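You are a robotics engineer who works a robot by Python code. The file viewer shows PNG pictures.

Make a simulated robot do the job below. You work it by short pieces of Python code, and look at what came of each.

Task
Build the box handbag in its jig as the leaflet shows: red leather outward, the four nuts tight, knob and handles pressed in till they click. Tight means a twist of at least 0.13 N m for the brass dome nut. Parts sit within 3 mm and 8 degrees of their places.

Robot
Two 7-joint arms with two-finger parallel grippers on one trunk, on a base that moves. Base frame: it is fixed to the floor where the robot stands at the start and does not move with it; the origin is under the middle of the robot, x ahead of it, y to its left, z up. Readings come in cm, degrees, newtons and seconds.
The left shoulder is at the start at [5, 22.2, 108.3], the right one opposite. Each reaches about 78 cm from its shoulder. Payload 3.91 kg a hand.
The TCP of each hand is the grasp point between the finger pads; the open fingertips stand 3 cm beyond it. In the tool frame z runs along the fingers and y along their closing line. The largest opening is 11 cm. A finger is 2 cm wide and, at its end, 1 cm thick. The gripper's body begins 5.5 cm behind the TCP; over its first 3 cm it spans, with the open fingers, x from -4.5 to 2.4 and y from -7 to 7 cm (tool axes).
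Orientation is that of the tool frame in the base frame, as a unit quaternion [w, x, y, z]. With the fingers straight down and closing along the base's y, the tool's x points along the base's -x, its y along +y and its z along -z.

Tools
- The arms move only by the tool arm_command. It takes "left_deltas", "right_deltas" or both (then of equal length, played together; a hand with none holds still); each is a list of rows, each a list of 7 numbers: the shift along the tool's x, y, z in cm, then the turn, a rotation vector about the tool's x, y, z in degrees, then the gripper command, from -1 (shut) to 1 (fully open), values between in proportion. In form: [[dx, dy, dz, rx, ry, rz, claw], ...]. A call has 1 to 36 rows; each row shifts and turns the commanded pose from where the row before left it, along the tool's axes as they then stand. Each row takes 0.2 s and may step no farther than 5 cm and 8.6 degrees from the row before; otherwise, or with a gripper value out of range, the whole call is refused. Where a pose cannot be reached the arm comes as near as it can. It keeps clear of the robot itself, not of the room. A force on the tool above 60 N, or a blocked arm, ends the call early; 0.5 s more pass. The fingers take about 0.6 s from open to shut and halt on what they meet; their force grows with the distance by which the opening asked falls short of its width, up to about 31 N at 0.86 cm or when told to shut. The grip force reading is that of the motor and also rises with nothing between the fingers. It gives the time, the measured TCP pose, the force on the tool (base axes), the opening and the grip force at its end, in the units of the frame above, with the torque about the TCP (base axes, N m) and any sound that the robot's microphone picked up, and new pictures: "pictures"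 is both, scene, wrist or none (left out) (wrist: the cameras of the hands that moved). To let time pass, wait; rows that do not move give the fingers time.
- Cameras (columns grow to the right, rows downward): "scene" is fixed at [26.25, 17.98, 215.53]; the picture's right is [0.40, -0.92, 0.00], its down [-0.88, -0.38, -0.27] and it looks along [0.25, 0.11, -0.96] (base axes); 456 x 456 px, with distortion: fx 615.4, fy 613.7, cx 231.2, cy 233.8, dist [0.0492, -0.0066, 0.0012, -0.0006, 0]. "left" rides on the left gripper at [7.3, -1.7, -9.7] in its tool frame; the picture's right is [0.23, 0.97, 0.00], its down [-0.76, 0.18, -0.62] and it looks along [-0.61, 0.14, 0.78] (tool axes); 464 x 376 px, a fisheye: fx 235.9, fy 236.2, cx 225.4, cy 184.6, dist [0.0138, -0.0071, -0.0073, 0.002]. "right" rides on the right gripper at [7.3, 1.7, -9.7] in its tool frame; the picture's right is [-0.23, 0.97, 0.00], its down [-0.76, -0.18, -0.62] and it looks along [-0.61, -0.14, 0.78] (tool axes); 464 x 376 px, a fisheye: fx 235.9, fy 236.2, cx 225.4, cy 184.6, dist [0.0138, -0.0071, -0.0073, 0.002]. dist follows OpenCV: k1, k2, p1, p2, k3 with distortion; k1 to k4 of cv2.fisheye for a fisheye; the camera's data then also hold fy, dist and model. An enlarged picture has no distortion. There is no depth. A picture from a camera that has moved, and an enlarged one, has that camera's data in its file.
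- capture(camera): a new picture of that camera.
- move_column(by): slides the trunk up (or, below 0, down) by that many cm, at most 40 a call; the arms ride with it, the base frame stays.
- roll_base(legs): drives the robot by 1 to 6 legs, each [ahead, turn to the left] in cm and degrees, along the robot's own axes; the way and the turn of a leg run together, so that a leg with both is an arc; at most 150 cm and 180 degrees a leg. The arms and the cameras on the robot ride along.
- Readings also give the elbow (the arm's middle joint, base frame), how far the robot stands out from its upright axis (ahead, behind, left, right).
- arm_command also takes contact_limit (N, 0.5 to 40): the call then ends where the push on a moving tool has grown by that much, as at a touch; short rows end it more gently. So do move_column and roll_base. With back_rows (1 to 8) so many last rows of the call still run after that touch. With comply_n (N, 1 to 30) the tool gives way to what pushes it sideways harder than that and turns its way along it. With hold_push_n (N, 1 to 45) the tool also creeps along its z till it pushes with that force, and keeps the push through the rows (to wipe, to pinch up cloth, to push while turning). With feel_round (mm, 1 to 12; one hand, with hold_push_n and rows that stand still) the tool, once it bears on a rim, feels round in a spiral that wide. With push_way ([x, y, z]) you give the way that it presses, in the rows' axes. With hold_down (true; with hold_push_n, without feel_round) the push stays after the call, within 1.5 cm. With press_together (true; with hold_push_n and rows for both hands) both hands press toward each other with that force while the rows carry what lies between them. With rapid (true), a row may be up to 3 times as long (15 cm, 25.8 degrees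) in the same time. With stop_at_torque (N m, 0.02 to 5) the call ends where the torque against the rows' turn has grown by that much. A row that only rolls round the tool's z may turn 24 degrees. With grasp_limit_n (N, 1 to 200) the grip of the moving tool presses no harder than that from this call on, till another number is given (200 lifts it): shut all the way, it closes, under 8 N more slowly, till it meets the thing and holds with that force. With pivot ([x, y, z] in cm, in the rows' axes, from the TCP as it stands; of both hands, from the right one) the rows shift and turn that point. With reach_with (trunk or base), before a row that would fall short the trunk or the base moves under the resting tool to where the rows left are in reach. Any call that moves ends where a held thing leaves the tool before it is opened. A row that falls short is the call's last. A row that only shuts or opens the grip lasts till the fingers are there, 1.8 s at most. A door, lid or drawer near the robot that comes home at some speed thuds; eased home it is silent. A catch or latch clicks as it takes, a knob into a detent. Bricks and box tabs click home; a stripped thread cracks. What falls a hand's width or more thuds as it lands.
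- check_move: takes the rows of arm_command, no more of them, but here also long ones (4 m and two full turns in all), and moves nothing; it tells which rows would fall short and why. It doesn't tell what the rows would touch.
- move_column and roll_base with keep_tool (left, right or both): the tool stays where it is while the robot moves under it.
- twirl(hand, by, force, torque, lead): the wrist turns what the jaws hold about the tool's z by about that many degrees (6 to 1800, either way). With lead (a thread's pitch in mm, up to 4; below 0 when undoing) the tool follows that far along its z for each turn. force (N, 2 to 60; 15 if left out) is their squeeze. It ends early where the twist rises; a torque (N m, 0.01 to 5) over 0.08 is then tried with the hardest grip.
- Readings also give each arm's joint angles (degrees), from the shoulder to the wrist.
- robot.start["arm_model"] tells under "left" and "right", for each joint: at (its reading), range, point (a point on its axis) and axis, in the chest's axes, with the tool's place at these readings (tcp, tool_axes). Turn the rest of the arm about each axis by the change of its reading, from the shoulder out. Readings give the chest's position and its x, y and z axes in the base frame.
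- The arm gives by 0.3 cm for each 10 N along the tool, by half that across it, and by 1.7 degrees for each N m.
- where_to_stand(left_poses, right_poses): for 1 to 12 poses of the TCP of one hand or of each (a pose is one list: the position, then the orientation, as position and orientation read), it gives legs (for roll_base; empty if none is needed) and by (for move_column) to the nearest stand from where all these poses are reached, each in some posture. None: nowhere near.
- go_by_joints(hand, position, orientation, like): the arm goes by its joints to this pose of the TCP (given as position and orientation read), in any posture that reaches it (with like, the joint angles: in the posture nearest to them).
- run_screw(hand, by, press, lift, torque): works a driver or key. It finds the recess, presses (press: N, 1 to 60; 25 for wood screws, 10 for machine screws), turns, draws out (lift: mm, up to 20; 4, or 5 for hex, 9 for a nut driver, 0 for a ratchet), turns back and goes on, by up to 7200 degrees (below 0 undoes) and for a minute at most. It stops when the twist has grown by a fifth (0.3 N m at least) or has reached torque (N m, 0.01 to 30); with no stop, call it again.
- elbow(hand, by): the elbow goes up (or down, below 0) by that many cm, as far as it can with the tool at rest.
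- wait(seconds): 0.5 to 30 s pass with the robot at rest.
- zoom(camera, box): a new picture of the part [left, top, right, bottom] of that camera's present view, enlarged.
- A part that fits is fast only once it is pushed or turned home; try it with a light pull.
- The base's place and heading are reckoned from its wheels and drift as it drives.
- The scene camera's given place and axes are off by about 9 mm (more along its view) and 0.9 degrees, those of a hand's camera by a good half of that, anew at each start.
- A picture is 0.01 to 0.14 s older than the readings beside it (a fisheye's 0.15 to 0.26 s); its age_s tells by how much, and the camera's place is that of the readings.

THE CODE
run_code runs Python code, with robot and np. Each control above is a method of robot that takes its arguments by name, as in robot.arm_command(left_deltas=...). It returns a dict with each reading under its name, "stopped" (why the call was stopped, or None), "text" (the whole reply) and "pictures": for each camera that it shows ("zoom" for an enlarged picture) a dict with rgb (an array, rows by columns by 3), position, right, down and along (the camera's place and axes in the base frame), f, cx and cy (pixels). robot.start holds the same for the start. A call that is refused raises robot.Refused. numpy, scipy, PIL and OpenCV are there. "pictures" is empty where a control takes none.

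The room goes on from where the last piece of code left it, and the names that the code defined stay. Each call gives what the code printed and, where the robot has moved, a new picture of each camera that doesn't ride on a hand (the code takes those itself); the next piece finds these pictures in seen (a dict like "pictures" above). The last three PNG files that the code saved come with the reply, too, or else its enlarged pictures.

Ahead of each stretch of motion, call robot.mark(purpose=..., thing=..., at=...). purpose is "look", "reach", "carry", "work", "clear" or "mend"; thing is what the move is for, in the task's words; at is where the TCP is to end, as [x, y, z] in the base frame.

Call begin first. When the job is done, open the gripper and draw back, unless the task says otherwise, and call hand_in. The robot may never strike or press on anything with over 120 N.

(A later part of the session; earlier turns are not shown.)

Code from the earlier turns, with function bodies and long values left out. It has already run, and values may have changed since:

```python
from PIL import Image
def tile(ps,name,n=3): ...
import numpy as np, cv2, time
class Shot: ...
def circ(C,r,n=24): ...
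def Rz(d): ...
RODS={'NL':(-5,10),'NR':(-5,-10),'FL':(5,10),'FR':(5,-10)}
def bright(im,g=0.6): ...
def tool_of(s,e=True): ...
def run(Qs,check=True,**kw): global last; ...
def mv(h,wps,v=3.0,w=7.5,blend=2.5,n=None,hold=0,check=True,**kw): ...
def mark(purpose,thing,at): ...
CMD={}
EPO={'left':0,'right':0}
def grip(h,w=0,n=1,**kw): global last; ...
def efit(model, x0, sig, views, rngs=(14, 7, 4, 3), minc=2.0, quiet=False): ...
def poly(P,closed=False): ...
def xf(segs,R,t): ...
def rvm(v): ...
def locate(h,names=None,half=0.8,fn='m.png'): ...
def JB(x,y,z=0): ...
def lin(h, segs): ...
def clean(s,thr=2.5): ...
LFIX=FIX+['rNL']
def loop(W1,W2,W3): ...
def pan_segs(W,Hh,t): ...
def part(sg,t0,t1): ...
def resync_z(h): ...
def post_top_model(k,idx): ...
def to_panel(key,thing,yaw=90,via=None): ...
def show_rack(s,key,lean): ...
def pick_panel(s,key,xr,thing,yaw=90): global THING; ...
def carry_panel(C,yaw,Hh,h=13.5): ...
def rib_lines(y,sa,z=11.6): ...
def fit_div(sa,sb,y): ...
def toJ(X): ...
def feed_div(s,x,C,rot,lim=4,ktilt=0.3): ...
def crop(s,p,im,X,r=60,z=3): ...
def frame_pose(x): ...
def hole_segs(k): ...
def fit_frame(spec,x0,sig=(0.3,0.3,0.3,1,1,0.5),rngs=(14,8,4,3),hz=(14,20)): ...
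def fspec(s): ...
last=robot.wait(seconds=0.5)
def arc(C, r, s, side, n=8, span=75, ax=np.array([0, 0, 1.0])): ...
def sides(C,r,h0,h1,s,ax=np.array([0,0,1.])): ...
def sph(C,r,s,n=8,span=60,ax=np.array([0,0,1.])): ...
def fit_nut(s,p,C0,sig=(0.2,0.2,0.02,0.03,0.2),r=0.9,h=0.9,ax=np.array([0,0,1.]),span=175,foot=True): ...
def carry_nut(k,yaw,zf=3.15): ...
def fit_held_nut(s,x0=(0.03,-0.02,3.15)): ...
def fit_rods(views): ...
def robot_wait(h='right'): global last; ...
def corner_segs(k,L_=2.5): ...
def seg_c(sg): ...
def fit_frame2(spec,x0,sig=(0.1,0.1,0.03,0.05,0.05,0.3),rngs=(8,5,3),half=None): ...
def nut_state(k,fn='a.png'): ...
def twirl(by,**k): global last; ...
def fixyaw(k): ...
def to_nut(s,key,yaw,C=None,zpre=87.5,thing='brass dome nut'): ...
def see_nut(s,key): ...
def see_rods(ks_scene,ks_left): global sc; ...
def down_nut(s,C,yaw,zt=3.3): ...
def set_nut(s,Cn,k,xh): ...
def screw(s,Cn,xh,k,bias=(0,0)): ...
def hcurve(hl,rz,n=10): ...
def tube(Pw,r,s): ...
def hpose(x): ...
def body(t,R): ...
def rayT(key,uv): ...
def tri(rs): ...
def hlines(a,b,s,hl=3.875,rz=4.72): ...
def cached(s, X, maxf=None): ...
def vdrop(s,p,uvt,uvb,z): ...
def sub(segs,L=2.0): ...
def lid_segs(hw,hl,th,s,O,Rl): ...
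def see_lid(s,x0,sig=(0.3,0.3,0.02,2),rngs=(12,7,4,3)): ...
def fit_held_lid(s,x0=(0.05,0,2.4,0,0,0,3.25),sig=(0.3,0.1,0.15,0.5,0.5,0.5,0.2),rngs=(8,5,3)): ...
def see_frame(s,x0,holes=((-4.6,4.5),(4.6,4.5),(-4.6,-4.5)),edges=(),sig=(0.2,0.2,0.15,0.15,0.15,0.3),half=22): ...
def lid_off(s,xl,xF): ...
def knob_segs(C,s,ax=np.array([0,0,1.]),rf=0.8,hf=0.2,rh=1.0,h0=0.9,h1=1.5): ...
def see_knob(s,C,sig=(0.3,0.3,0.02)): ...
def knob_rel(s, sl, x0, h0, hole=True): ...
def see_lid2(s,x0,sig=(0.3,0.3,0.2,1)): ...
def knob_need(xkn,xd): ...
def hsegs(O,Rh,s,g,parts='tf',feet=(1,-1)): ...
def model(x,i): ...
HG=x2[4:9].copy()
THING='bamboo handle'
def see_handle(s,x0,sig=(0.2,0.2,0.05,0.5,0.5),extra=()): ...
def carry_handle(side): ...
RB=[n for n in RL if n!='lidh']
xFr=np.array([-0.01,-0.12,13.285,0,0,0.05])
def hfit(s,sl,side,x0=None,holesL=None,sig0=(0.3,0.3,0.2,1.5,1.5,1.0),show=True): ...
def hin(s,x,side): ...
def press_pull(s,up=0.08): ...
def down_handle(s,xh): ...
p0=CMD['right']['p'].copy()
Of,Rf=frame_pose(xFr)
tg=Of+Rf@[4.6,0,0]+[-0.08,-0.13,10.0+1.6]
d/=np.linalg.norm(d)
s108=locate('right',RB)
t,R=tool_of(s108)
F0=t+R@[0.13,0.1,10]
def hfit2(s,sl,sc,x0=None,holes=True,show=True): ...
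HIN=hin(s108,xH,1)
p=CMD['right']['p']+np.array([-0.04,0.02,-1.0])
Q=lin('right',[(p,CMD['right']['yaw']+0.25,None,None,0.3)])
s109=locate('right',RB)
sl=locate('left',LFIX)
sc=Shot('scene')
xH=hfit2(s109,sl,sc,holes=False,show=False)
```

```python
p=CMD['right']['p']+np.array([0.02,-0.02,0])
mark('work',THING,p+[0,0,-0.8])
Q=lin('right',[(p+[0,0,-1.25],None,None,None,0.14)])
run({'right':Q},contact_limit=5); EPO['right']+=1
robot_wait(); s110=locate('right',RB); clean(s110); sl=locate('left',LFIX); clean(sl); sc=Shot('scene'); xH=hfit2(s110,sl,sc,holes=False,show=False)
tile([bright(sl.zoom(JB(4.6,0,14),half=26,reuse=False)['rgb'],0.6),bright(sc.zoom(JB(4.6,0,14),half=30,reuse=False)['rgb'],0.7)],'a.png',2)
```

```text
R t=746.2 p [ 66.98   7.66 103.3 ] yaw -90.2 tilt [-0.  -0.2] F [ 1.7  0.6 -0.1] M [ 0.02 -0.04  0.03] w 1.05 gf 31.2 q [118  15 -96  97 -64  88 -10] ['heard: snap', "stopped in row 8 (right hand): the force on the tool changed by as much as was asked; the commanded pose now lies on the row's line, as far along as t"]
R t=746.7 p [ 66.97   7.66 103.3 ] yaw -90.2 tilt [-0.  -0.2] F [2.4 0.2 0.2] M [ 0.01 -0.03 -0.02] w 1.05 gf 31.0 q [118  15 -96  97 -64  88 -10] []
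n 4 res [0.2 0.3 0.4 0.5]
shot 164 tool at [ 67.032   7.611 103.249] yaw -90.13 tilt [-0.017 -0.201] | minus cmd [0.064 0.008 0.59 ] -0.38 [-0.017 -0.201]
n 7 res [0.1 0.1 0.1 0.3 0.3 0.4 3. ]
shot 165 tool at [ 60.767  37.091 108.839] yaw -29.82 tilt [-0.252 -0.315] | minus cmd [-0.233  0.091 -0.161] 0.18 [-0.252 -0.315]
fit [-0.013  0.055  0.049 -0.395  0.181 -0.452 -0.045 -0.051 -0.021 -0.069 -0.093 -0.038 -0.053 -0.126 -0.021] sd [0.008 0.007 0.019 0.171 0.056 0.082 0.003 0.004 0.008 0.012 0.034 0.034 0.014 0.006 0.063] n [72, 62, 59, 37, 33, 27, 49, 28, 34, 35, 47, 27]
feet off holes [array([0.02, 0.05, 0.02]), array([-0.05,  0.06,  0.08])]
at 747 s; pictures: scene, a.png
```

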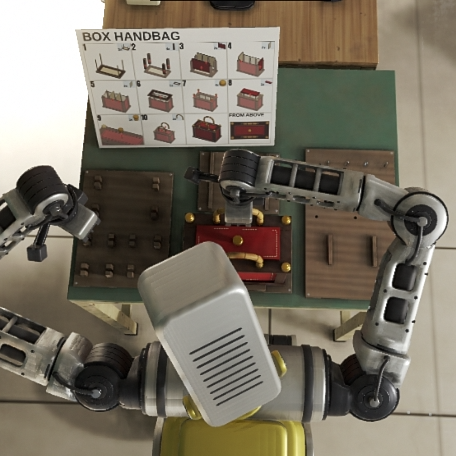

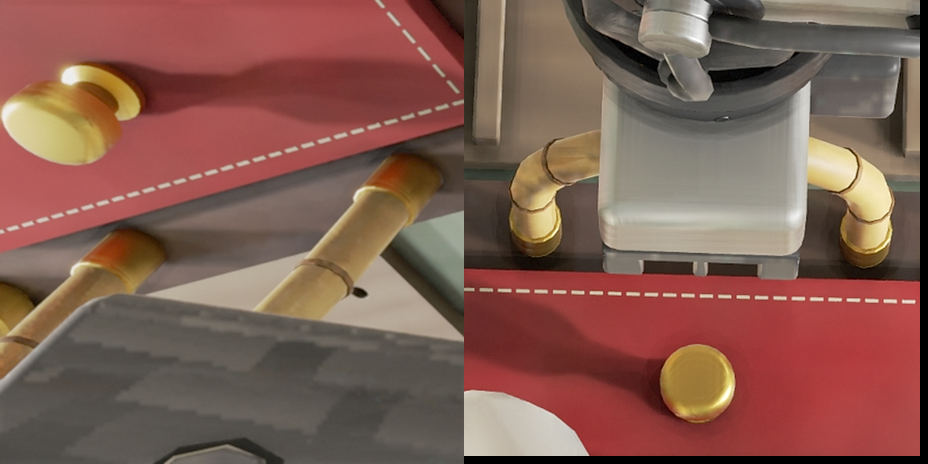

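```python
press_pull(s110,up=0.12)
s111=locate('right',RB); clean(s111); sl=locate('left',LFIX); clean(sl); sc=Shot('scene'); xH=hfit2(s111,sl,sc,holes=False,show=False)
Image.fromarray(bright(sl.zoom(JB(4.6,0,14),half=26,reuse=False)['rgb'],0.6)).save('a.png')
```

```text
R t=747.5 p [ 66.98   7.65 103.3 ] yaw -90.2 tilt [ 0.3 -0.4] F [2.9 0.9 8.9] M [ 0.   -0.04  0.1 ] w 1.05 gf 31.1 q [118  15 -96  97 -64  88  -9] []
R t=749.0 p [ 66.87   7.7  103.32] yaw -90.2 tilt [ 0.  -0.3] F [ 1.9  2.6 -4.8] M [ 0.07 -0.08  0.01] w 1.05 gf 31.6 q [118  15 -96  97 -63  88  -9] []
n 4 res [0.2 0.3 0.4 0.4]
shot 167 tool at [ 66.953   7.607 103.284] yaw -90.09 tilt [-0.    -0.219] | minus cmd [-0.078 -0.004 -0.085] 0.04 [ 0.017 -0.018]
n 7 res [0.1 0.1 0.1 0.3 0.3 0.4 3. ]
shot 168 tool at [ 60.775  37.108 108.845] yaw -29.82 tilt [-0.26  -0.308] | minus cmd [-0.225  0.108 -0.155] 0.18 [-0.26  -0.308]
fit [-0.027  0.051  0.088 -0.465  0.044 -0.524 -0.089 -0.044 -0.028 -0.124 -0.07  -0.006 -0.109 -0.122 -0.004] sd [0.008 0.008 0.019 0.16  0.059 0.082 0.003 0.004 0.007 0.013 0.036 0.036 0.015 0.006 0.064] n [69, 61, 59, 35, 33, 27, 48, 26, 36, 39, 48, 27]
feet off holes [array([0.01, 0.05, 0.05]), array([-0.07,  0.05,  0.12])]
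at 749 s; pictures: scene, a.png
```

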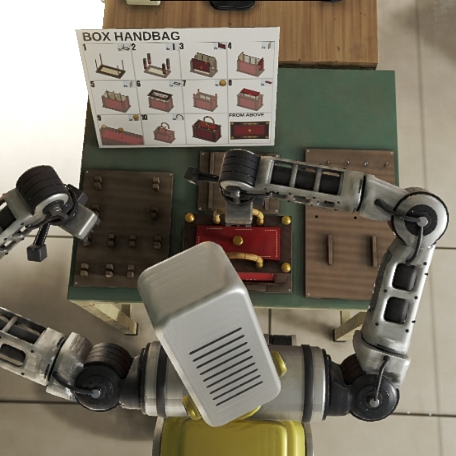

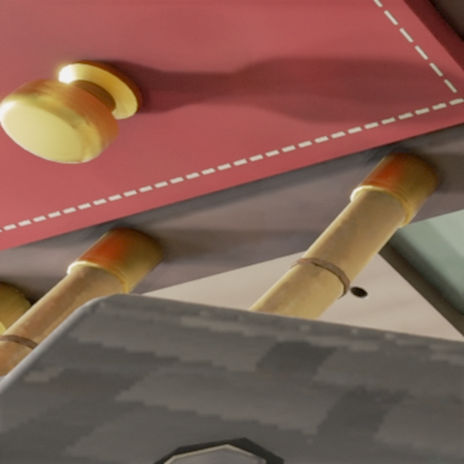

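```python
p0=CMD['right']['p'].copy(); E=np.array([61,-20,108.])
mark('clear',THING,E)
run({'right':lin('right',[(p0+[0,0,-0.14],None,1.8,None,1),(p0+[0,0,-0.15],None,2.6,None,1),(p0+[0,0,-0.1],None,2.8,None,1)])})
mv('right',[(np.r_[p0[:2],110],None,3.4,(0,0,0)),(E,15,8.0)],v=3.2,w=8.2,blend=3,hold=2)
s112=locate('right',RB); clean(s112); sl=locate('left',LFIX); clean(sl); sc=Shot('scene')
tile([bright(s112.zoom(JB(0,0,10),half=75,reuse=False)['rgb'],0.65),bright(sl.zoom(JB(0,0,11),half=75,reuse=False)['rgb'],0.65),bright(sc.zoom(JB(0,0,13),half=66,reuse=False)['rgb'],0.75)],'a.png',3)
```

```text
R t=749.8 p [ 66.75   7.6  103.36] yaw -90.2 tilt [ 0.  -0.3] F [ 0.8 -0.7  0.2] M [ 0.01  0.03 -0.01] w 2.81 gf 0.1 q [118  15 -96  97 -64  88  -9] []
R t=753.8 p [ 60.74 -20.11 108.33] yaw 15.0 tilt [-0.3  0.1] F [ 0.1 -1.4  0.3] M [-0.01 -0.01 -0.03] w 7.97 gf 0.0 q [ 115   67  -78  120  -63  114 -135] []
n 7 res [0.1 0.1 0.2 0.2 0.3 0.4 0.4]
shot 170 tool at [ 60.913 -20.056 108.229] yaw 15.08 tilt [-0.217  0.107] | minus cmd [-0.087 -0.056  0.229] 0.08 [-0.217  0.107]
n 7 res [0.1 0.1 0.1 0.2 0.3 0.3 3. ]
shot 171 tool at [ 60.75   37.091 108.847] yaw -29.82 tilt [-0.252 -0.304] | minus cmd [-0.25   0.091 -0.153] 0.18 [-0.252 -0.304]
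at 754 s; pictures: scene, a.png
```

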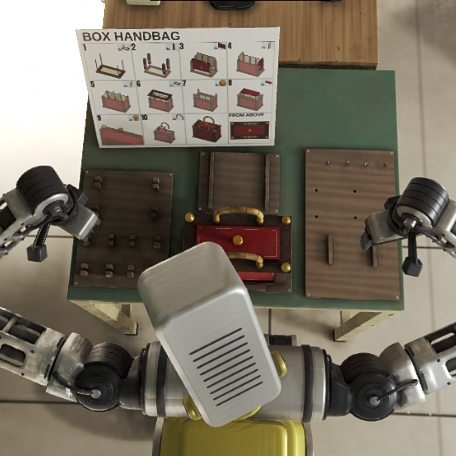

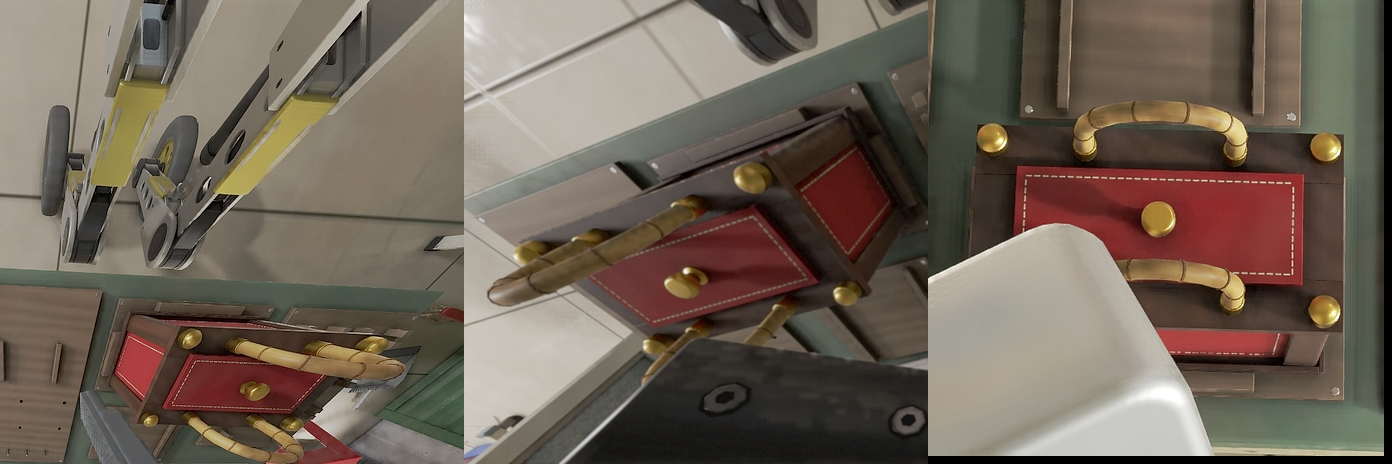

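```python
ims=[]
for k,ss in (('NR',s112),('FR',s112),('NL',sl),('FL',sl)):
    C0=JB(*RODS[k],13.29)+[-0.05,-0.08,0]
    vs=[(ss,ss.zoom(C0+[0,0,0.5],half=12,margin=60,reuse=False))]+([(sc,sc.zoom(C0+[0,0,0.5],half=9,reuse=False))] if k!='NL' else [])
    x,im=efit(lambda x,i:arc(x[:3],0.905,vs[i][0],1,8,70)+arc(x[:3]+[0,0,0.9],0.905,vs[i][0],1,12,85 if i==0 else 170),C0,[0.08,0.08,0.2],vs,rngs=(10,6,4,3),quiet=True)
    print(k,np.round(toJ(x)[0]-np.r_[RODS[k],0],2)); ims.append(cv2.resize(bright(vs[0][1]['rgb'],0.6),(300,300)))
vs=[(sc,sc.zoom(JB(0,-4.5,13.9),half=26,reuse=False)),(sc,sc.zoom(JB(2,6,13.9),half=16,reuse=False)),(sl,sl.zoom(JB(0,7,13.9),half=24,reuse=False)),(s112,s112.zoom(JB(0,-7,13.9),half=24,margin=60,reuse=False))]
hw,hl=3.39,8.56
SG_=[[((hw,-hl,0),(hw,0,0)),((-hw,-hl,0),(hw,-hl,0))],[((hw,3,0),(hw,hl,0)),((0,hl,0),(hw,hl,0))],[((hw,4,0),(hw,hl,0)),((-hw,hl,0),(hw,hl,0))],[((hw,-hl,0),(hw,-4,0)),((-hw,-hl,0),(hw,-hl,0))]]
x,im=efit(lambda x,i:xf(sub(SG_[i],1.5),Rz(x[3]),x[:3]),np.r_[JB(-0.05,-0.15,13.89),0.2],[0.2,0.2,0.2,1],vs,rngs=(8,5,3))
print('lid',toJ(x[:3]),x[3]); ims+=[cv2.resize(i,(300,300)) for i in im]
tile(ims,'a.png',4)
Image.fromarray(bright(s112.zoom(JB(0,-4,9),half=48,margin=10,reuse=False)['rgb'],0.6)).save('b.png')
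```

```text
NR [-0.02 -0.09 13.41]
FR [-0.04 -0.07 13.44]
NL [-0.08 -0.1  13.37]
FL [-0.1  -0.06 13.39]
fit [62.4    7.669 93.925  0.252] sd [0.005 0.004 0.006 0.041] n [55, 50, 48, 46]
lid [[-0.077 -0.169 13.901]] 0.25205017154955284
at 754 s; pictures: a.png, b.png
```

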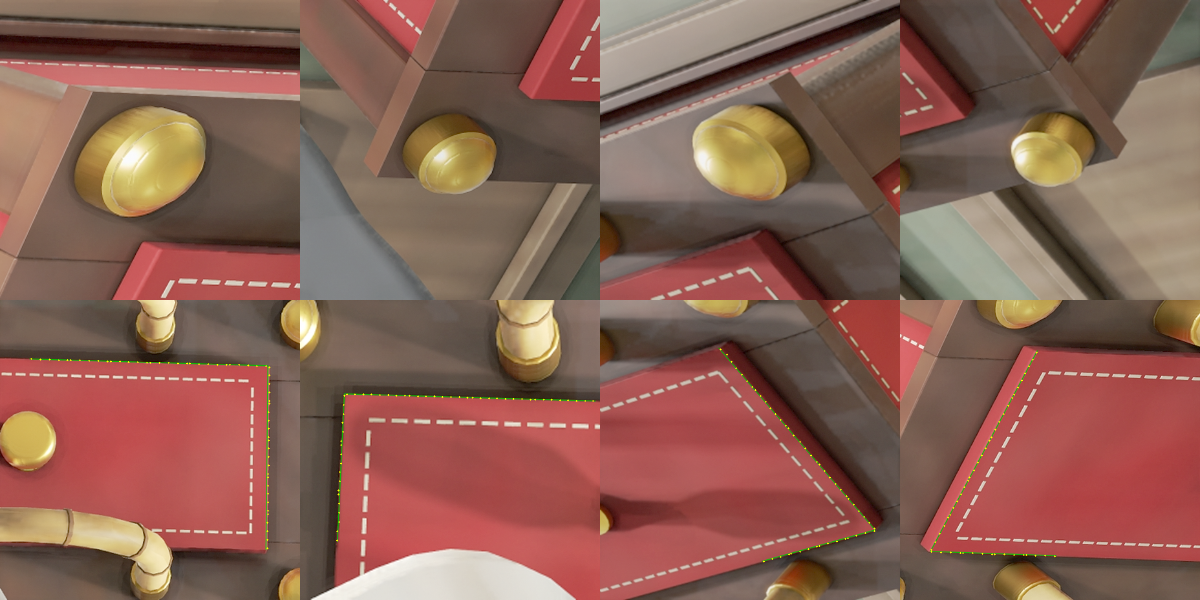

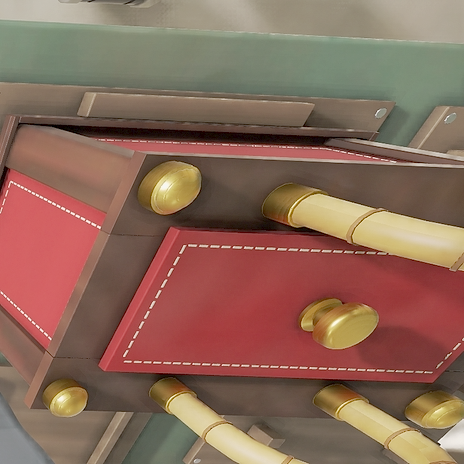

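```python
mark('clear','box handbag',CMD['left']['p'])
grip('left',8.0)
sc=Shot('scene'); Image.fromarray(bright(sc.zoom(JB(0,0,13),half=70,reuse=False)['rgb'],0.75)).save('a.png')
```

```text
L t=754.6 p [ 60.76  37.1  108.76] yaw -29.6 tilt [-0.3 -0.3] F [-0.1 -0.4  0.3] M [-0.01  0.    0.02] w 8.02 gf 0.1 q [ 119   71  -83  118  -63  115 -156] []
at 755 s; pictures: scene, a.png
```

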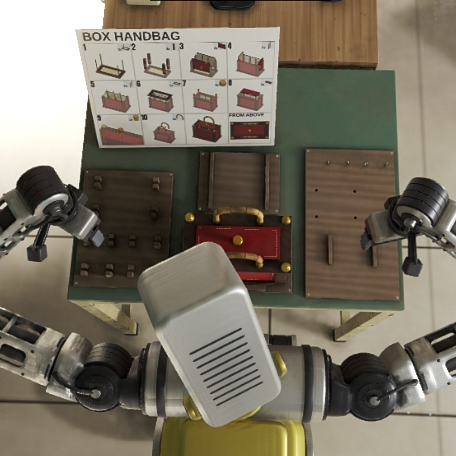

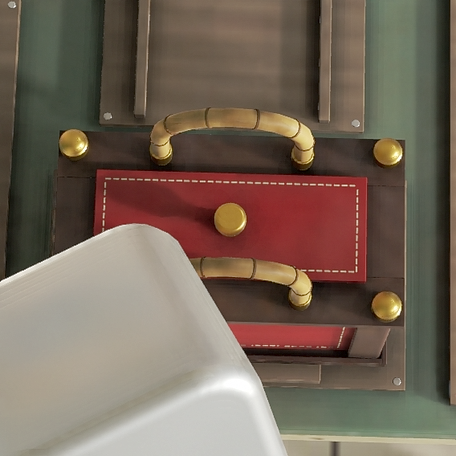

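Request:
hand_in()

```text
Handed in.
```

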